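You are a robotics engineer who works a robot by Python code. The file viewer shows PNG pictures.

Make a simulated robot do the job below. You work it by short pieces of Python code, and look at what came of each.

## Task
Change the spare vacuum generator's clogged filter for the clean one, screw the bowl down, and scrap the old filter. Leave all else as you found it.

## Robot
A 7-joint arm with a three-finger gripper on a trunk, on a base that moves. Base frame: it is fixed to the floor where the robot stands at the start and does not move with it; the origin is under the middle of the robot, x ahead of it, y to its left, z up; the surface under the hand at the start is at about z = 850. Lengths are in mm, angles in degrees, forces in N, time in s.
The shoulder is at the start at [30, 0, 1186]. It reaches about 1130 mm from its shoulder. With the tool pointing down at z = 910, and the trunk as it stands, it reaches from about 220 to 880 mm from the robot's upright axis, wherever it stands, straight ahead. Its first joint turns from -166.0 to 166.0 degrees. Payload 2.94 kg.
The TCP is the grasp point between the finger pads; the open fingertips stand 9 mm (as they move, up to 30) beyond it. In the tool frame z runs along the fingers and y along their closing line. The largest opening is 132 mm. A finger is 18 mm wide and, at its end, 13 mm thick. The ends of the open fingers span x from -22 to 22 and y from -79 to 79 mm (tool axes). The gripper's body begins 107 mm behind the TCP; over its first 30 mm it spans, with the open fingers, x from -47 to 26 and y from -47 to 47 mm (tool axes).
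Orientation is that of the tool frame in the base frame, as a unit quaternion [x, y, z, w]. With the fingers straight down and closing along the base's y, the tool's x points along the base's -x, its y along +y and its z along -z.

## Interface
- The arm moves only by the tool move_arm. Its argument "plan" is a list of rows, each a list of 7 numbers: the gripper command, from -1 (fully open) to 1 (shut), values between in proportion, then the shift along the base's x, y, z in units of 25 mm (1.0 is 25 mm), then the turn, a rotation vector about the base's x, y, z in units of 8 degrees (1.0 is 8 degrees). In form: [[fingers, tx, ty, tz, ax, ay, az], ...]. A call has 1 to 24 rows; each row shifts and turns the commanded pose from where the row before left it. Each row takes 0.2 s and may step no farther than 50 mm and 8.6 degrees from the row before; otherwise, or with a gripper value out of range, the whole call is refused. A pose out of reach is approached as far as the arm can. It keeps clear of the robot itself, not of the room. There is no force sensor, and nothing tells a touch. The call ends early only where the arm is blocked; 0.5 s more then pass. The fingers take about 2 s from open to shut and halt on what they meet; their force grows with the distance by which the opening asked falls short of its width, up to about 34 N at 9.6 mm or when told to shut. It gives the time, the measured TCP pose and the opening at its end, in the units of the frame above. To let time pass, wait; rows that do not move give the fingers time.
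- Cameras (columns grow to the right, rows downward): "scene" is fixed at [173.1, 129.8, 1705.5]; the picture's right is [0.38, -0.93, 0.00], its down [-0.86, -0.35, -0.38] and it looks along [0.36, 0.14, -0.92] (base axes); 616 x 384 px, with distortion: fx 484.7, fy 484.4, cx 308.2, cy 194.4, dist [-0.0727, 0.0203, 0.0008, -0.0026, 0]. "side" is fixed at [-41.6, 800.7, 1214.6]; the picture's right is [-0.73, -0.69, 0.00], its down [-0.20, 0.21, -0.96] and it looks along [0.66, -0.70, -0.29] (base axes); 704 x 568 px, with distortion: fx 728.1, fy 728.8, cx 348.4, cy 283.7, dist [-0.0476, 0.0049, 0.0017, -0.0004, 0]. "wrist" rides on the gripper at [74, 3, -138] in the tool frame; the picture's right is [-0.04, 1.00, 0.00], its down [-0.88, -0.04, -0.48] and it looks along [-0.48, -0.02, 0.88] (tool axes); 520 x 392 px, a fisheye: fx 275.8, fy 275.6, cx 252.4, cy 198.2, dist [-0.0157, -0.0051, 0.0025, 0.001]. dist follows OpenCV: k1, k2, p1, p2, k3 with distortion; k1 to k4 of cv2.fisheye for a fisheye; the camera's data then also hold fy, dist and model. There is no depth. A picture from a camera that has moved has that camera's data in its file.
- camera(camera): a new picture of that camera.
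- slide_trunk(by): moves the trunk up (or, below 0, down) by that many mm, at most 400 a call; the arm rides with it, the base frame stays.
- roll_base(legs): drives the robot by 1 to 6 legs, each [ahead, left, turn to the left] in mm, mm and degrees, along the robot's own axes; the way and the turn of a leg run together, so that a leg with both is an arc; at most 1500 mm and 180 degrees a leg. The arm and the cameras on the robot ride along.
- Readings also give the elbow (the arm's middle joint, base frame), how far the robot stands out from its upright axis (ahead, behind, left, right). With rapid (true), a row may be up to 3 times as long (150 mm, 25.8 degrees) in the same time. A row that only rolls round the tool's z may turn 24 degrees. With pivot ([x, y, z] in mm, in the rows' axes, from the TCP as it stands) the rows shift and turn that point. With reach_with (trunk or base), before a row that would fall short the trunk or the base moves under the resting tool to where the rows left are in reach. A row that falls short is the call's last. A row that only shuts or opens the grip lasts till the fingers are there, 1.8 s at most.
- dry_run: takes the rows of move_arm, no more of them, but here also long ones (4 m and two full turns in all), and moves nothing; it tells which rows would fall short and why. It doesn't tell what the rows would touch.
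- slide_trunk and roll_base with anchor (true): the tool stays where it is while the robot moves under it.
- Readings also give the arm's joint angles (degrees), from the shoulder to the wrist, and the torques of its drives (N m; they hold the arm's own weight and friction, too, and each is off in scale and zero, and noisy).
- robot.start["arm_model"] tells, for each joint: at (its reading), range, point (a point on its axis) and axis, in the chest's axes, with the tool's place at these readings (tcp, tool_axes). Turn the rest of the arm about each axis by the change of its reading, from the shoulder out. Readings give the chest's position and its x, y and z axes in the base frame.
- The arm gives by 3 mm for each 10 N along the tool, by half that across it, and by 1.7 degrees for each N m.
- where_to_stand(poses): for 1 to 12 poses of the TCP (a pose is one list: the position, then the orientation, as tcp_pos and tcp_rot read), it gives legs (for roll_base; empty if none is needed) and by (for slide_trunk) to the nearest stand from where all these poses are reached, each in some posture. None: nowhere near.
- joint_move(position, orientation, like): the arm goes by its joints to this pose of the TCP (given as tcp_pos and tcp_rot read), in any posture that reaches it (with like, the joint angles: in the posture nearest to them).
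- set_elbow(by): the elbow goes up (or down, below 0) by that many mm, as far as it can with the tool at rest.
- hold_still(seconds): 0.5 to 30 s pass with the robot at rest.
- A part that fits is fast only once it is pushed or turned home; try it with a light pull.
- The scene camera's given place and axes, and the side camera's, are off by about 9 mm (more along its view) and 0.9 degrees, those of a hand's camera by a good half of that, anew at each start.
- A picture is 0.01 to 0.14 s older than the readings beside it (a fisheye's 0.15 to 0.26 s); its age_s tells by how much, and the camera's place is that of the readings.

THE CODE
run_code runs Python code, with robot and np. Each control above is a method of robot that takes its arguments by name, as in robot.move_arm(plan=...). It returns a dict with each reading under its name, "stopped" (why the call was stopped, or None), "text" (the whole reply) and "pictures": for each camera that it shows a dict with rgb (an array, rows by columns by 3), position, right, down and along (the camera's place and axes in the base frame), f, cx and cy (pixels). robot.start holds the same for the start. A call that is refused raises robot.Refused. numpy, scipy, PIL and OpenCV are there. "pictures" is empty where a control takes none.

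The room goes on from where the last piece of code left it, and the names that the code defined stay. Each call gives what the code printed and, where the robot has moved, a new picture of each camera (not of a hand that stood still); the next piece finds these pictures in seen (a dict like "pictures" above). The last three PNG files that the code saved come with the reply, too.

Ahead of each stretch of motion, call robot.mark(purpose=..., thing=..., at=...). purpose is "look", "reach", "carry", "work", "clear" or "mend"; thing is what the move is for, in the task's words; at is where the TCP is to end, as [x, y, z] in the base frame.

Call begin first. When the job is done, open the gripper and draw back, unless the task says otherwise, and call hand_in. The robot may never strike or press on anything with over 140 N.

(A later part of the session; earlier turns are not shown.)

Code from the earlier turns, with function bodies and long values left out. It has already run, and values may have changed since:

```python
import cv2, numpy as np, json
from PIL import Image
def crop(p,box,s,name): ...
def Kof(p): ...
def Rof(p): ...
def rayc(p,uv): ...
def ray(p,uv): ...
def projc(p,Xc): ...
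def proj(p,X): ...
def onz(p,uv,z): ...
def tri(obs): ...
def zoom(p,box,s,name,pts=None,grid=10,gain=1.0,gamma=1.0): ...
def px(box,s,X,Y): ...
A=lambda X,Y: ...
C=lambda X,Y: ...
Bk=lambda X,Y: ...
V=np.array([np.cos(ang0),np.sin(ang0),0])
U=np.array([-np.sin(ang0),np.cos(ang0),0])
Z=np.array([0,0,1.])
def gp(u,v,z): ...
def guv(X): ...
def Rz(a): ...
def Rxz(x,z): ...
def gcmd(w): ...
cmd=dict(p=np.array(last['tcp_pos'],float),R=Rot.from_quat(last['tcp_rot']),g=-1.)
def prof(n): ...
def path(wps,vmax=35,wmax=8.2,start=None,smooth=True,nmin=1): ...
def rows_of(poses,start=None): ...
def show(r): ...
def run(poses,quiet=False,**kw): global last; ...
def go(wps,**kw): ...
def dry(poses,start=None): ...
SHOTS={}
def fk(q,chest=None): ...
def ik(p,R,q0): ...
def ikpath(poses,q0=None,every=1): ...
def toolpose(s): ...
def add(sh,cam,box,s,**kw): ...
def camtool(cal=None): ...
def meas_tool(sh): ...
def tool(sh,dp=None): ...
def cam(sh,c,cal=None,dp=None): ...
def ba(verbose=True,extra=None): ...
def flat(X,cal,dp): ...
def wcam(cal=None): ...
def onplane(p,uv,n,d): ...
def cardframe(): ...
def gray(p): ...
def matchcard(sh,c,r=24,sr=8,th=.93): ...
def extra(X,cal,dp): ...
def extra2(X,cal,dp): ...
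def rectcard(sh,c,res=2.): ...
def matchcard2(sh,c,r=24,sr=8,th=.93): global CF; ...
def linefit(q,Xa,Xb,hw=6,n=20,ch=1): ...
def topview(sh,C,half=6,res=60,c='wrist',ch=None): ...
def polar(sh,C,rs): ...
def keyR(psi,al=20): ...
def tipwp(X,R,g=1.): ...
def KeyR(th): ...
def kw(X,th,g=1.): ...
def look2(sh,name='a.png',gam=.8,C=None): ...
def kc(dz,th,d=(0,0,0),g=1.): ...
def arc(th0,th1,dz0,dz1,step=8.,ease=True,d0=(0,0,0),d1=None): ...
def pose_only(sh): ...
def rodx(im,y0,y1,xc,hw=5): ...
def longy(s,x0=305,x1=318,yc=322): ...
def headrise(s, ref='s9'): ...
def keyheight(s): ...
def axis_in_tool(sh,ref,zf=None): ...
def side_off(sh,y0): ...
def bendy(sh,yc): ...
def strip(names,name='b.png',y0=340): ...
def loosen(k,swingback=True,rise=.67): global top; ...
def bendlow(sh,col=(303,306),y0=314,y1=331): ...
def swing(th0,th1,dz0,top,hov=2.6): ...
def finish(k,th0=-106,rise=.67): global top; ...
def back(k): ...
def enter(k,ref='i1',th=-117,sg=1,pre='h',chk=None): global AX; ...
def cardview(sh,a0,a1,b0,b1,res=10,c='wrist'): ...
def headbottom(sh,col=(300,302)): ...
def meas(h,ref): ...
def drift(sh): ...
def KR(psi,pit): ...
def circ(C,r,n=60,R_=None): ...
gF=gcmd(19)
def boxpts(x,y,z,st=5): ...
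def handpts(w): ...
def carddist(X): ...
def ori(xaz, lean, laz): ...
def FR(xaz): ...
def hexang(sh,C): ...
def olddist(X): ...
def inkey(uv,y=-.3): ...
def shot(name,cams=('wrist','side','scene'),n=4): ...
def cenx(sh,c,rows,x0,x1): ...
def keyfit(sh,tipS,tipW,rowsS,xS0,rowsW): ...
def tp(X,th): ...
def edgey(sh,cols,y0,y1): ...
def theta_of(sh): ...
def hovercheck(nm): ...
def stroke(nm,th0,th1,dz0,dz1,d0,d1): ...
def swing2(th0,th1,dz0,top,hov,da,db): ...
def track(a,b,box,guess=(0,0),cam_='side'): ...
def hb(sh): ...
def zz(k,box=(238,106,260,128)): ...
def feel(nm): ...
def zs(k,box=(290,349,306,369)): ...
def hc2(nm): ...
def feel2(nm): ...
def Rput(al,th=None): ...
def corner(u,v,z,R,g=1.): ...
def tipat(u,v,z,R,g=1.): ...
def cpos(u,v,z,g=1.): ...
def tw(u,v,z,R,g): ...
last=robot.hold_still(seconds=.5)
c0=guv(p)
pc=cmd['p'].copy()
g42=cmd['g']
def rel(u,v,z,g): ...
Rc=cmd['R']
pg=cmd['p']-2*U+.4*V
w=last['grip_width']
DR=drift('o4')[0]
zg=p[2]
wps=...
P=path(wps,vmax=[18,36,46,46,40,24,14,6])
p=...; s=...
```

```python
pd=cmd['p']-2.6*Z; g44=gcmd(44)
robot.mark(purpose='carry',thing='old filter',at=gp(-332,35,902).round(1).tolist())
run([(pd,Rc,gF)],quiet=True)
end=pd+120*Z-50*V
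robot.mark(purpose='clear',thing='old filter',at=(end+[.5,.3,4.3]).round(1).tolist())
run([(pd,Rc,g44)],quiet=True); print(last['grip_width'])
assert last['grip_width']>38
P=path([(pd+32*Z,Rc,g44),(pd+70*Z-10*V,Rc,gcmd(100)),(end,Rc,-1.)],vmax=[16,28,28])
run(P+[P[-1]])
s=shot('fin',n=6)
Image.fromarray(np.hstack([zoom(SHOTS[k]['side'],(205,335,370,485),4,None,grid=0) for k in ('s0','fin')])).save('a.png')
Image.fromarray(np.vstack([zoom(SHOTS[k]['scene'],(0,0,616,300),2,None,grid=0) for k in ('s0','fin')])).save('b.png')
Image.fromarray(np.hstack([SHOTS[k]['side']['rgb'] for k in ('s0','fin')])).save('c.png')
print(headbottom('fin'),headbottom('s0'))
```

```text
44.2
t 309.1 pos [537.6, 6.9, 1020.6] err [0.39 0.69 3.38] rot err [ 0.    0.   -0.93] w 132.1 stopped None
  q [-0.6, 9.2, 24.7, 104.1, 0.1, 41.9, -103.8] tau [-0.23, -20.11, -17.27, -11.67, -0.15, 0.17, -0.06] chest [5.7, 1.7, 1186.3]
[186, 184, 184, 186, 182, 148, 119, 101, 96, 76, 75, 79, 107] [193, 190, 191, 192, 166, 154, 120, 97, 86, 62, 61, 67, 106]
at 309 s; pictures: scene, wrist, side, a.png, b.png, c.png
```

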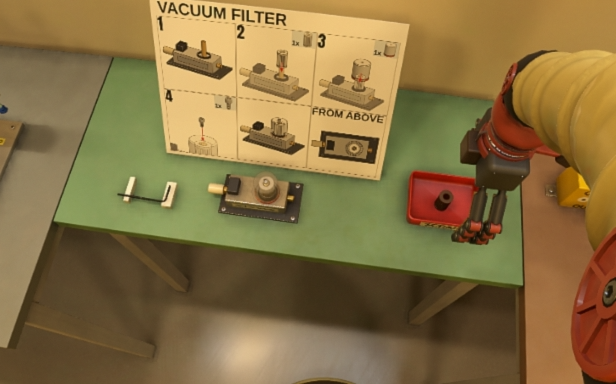

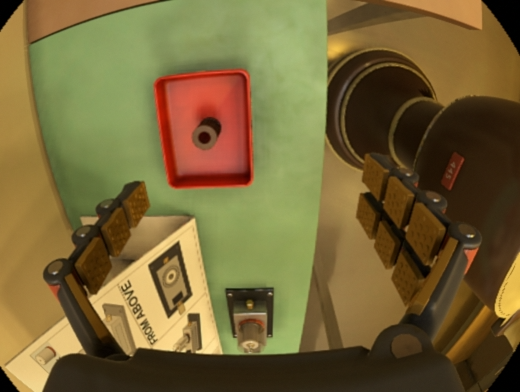

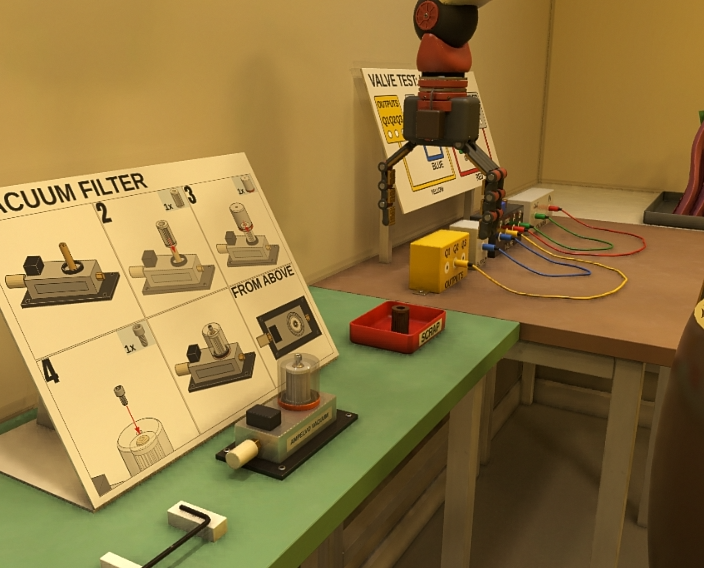

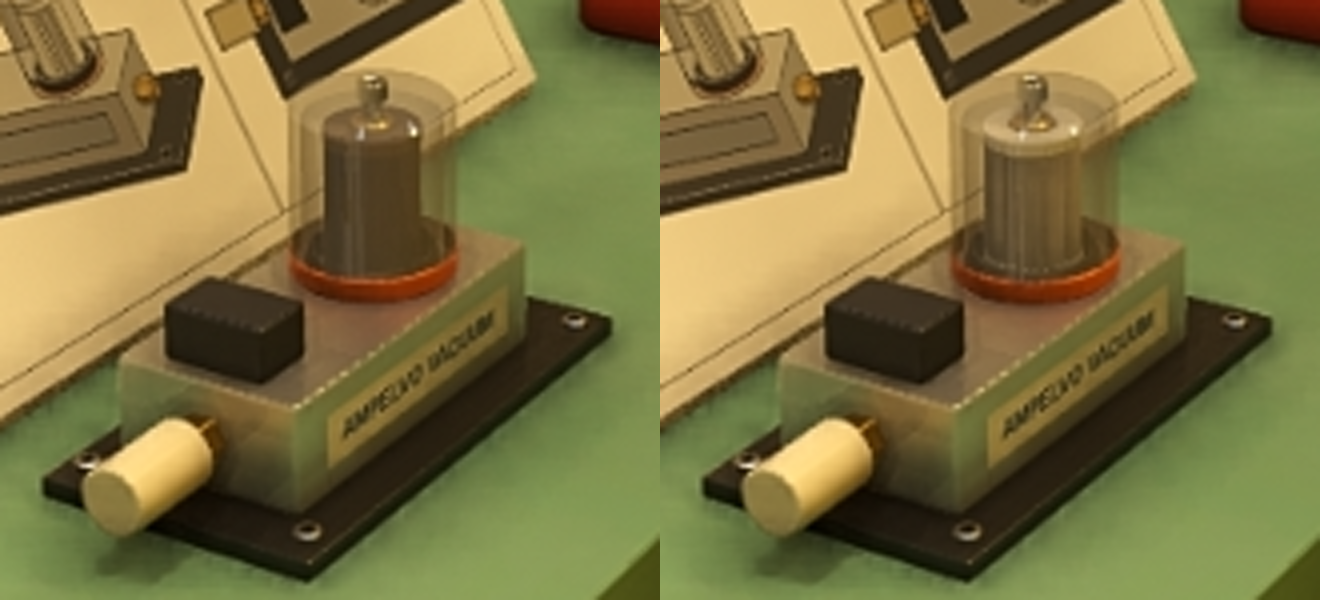

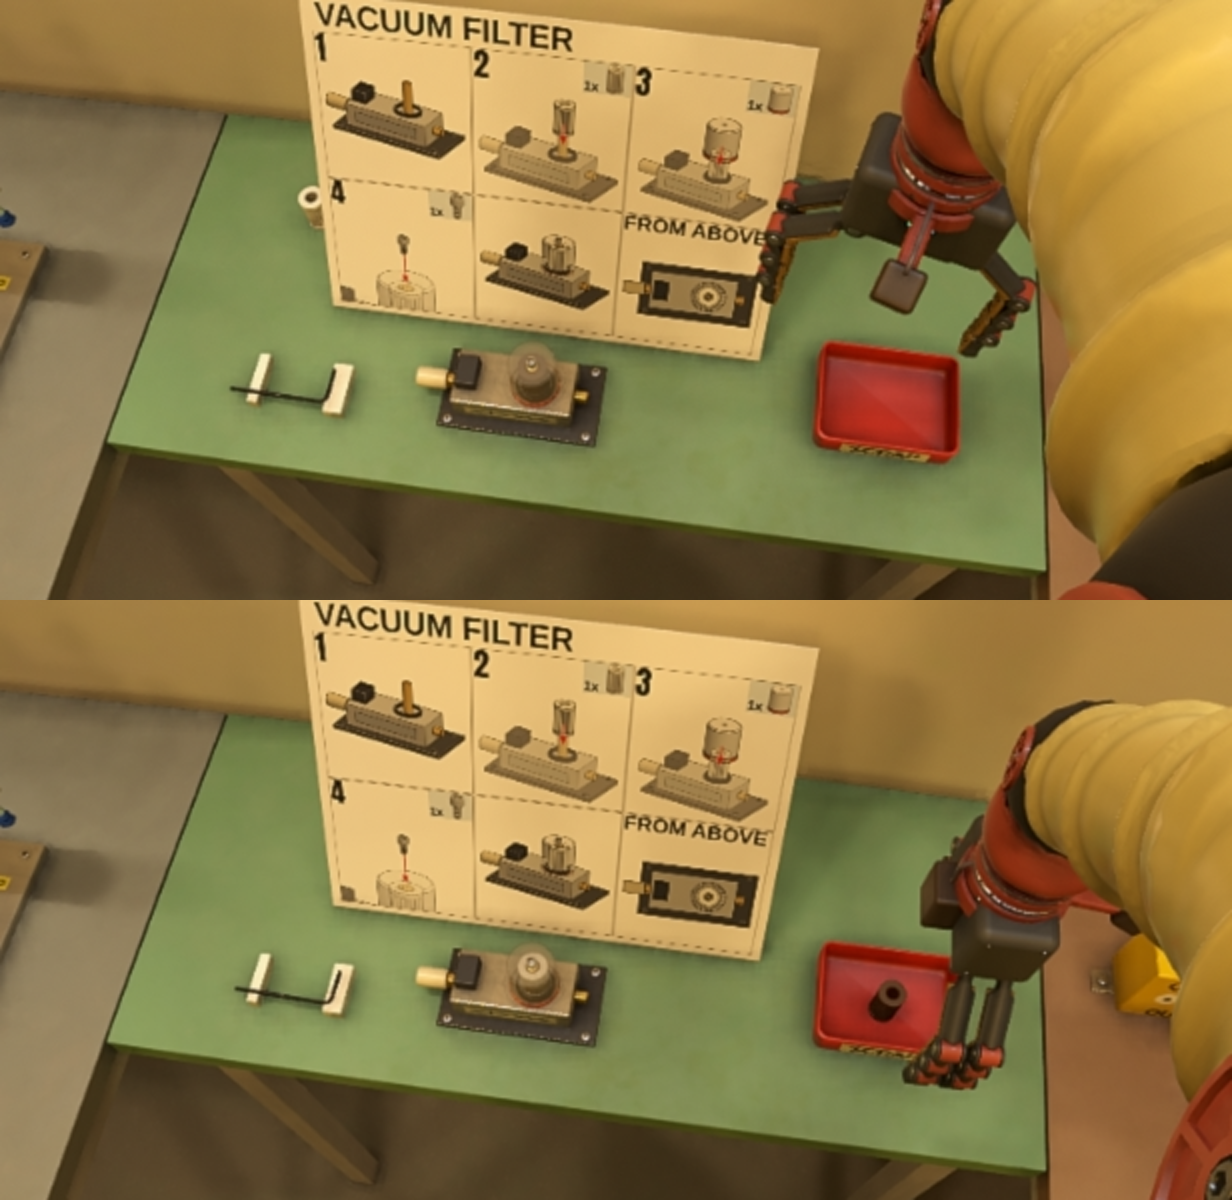

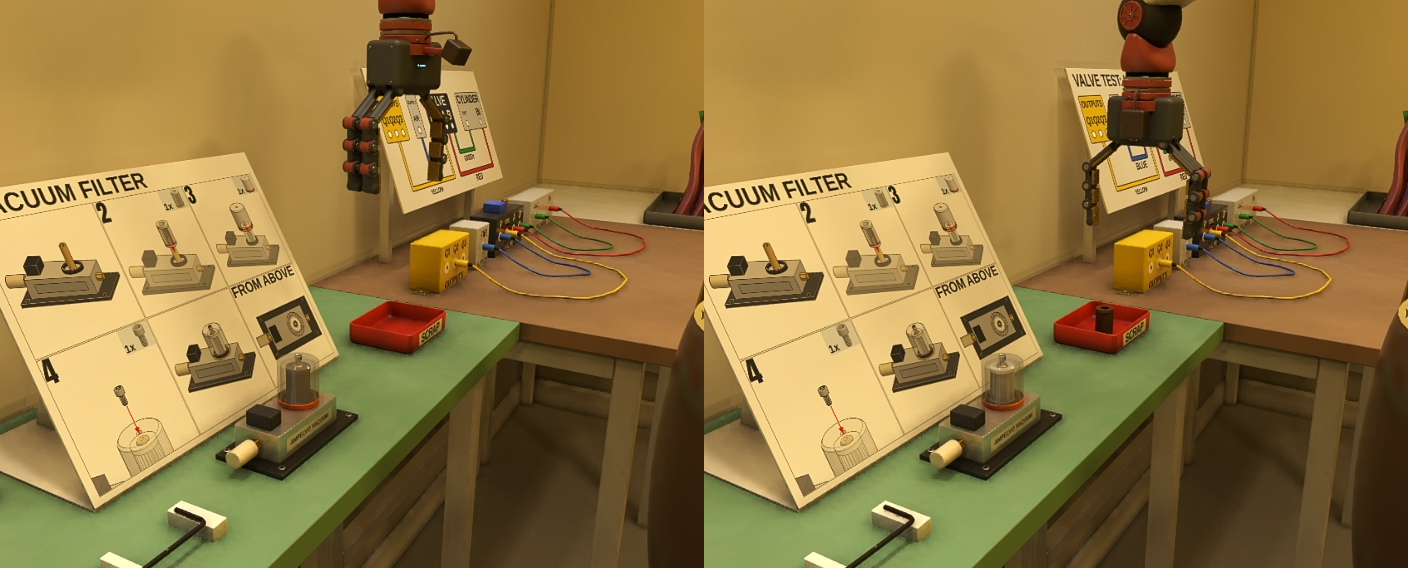

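Request:
hand_in()

```text
Handed in.
```

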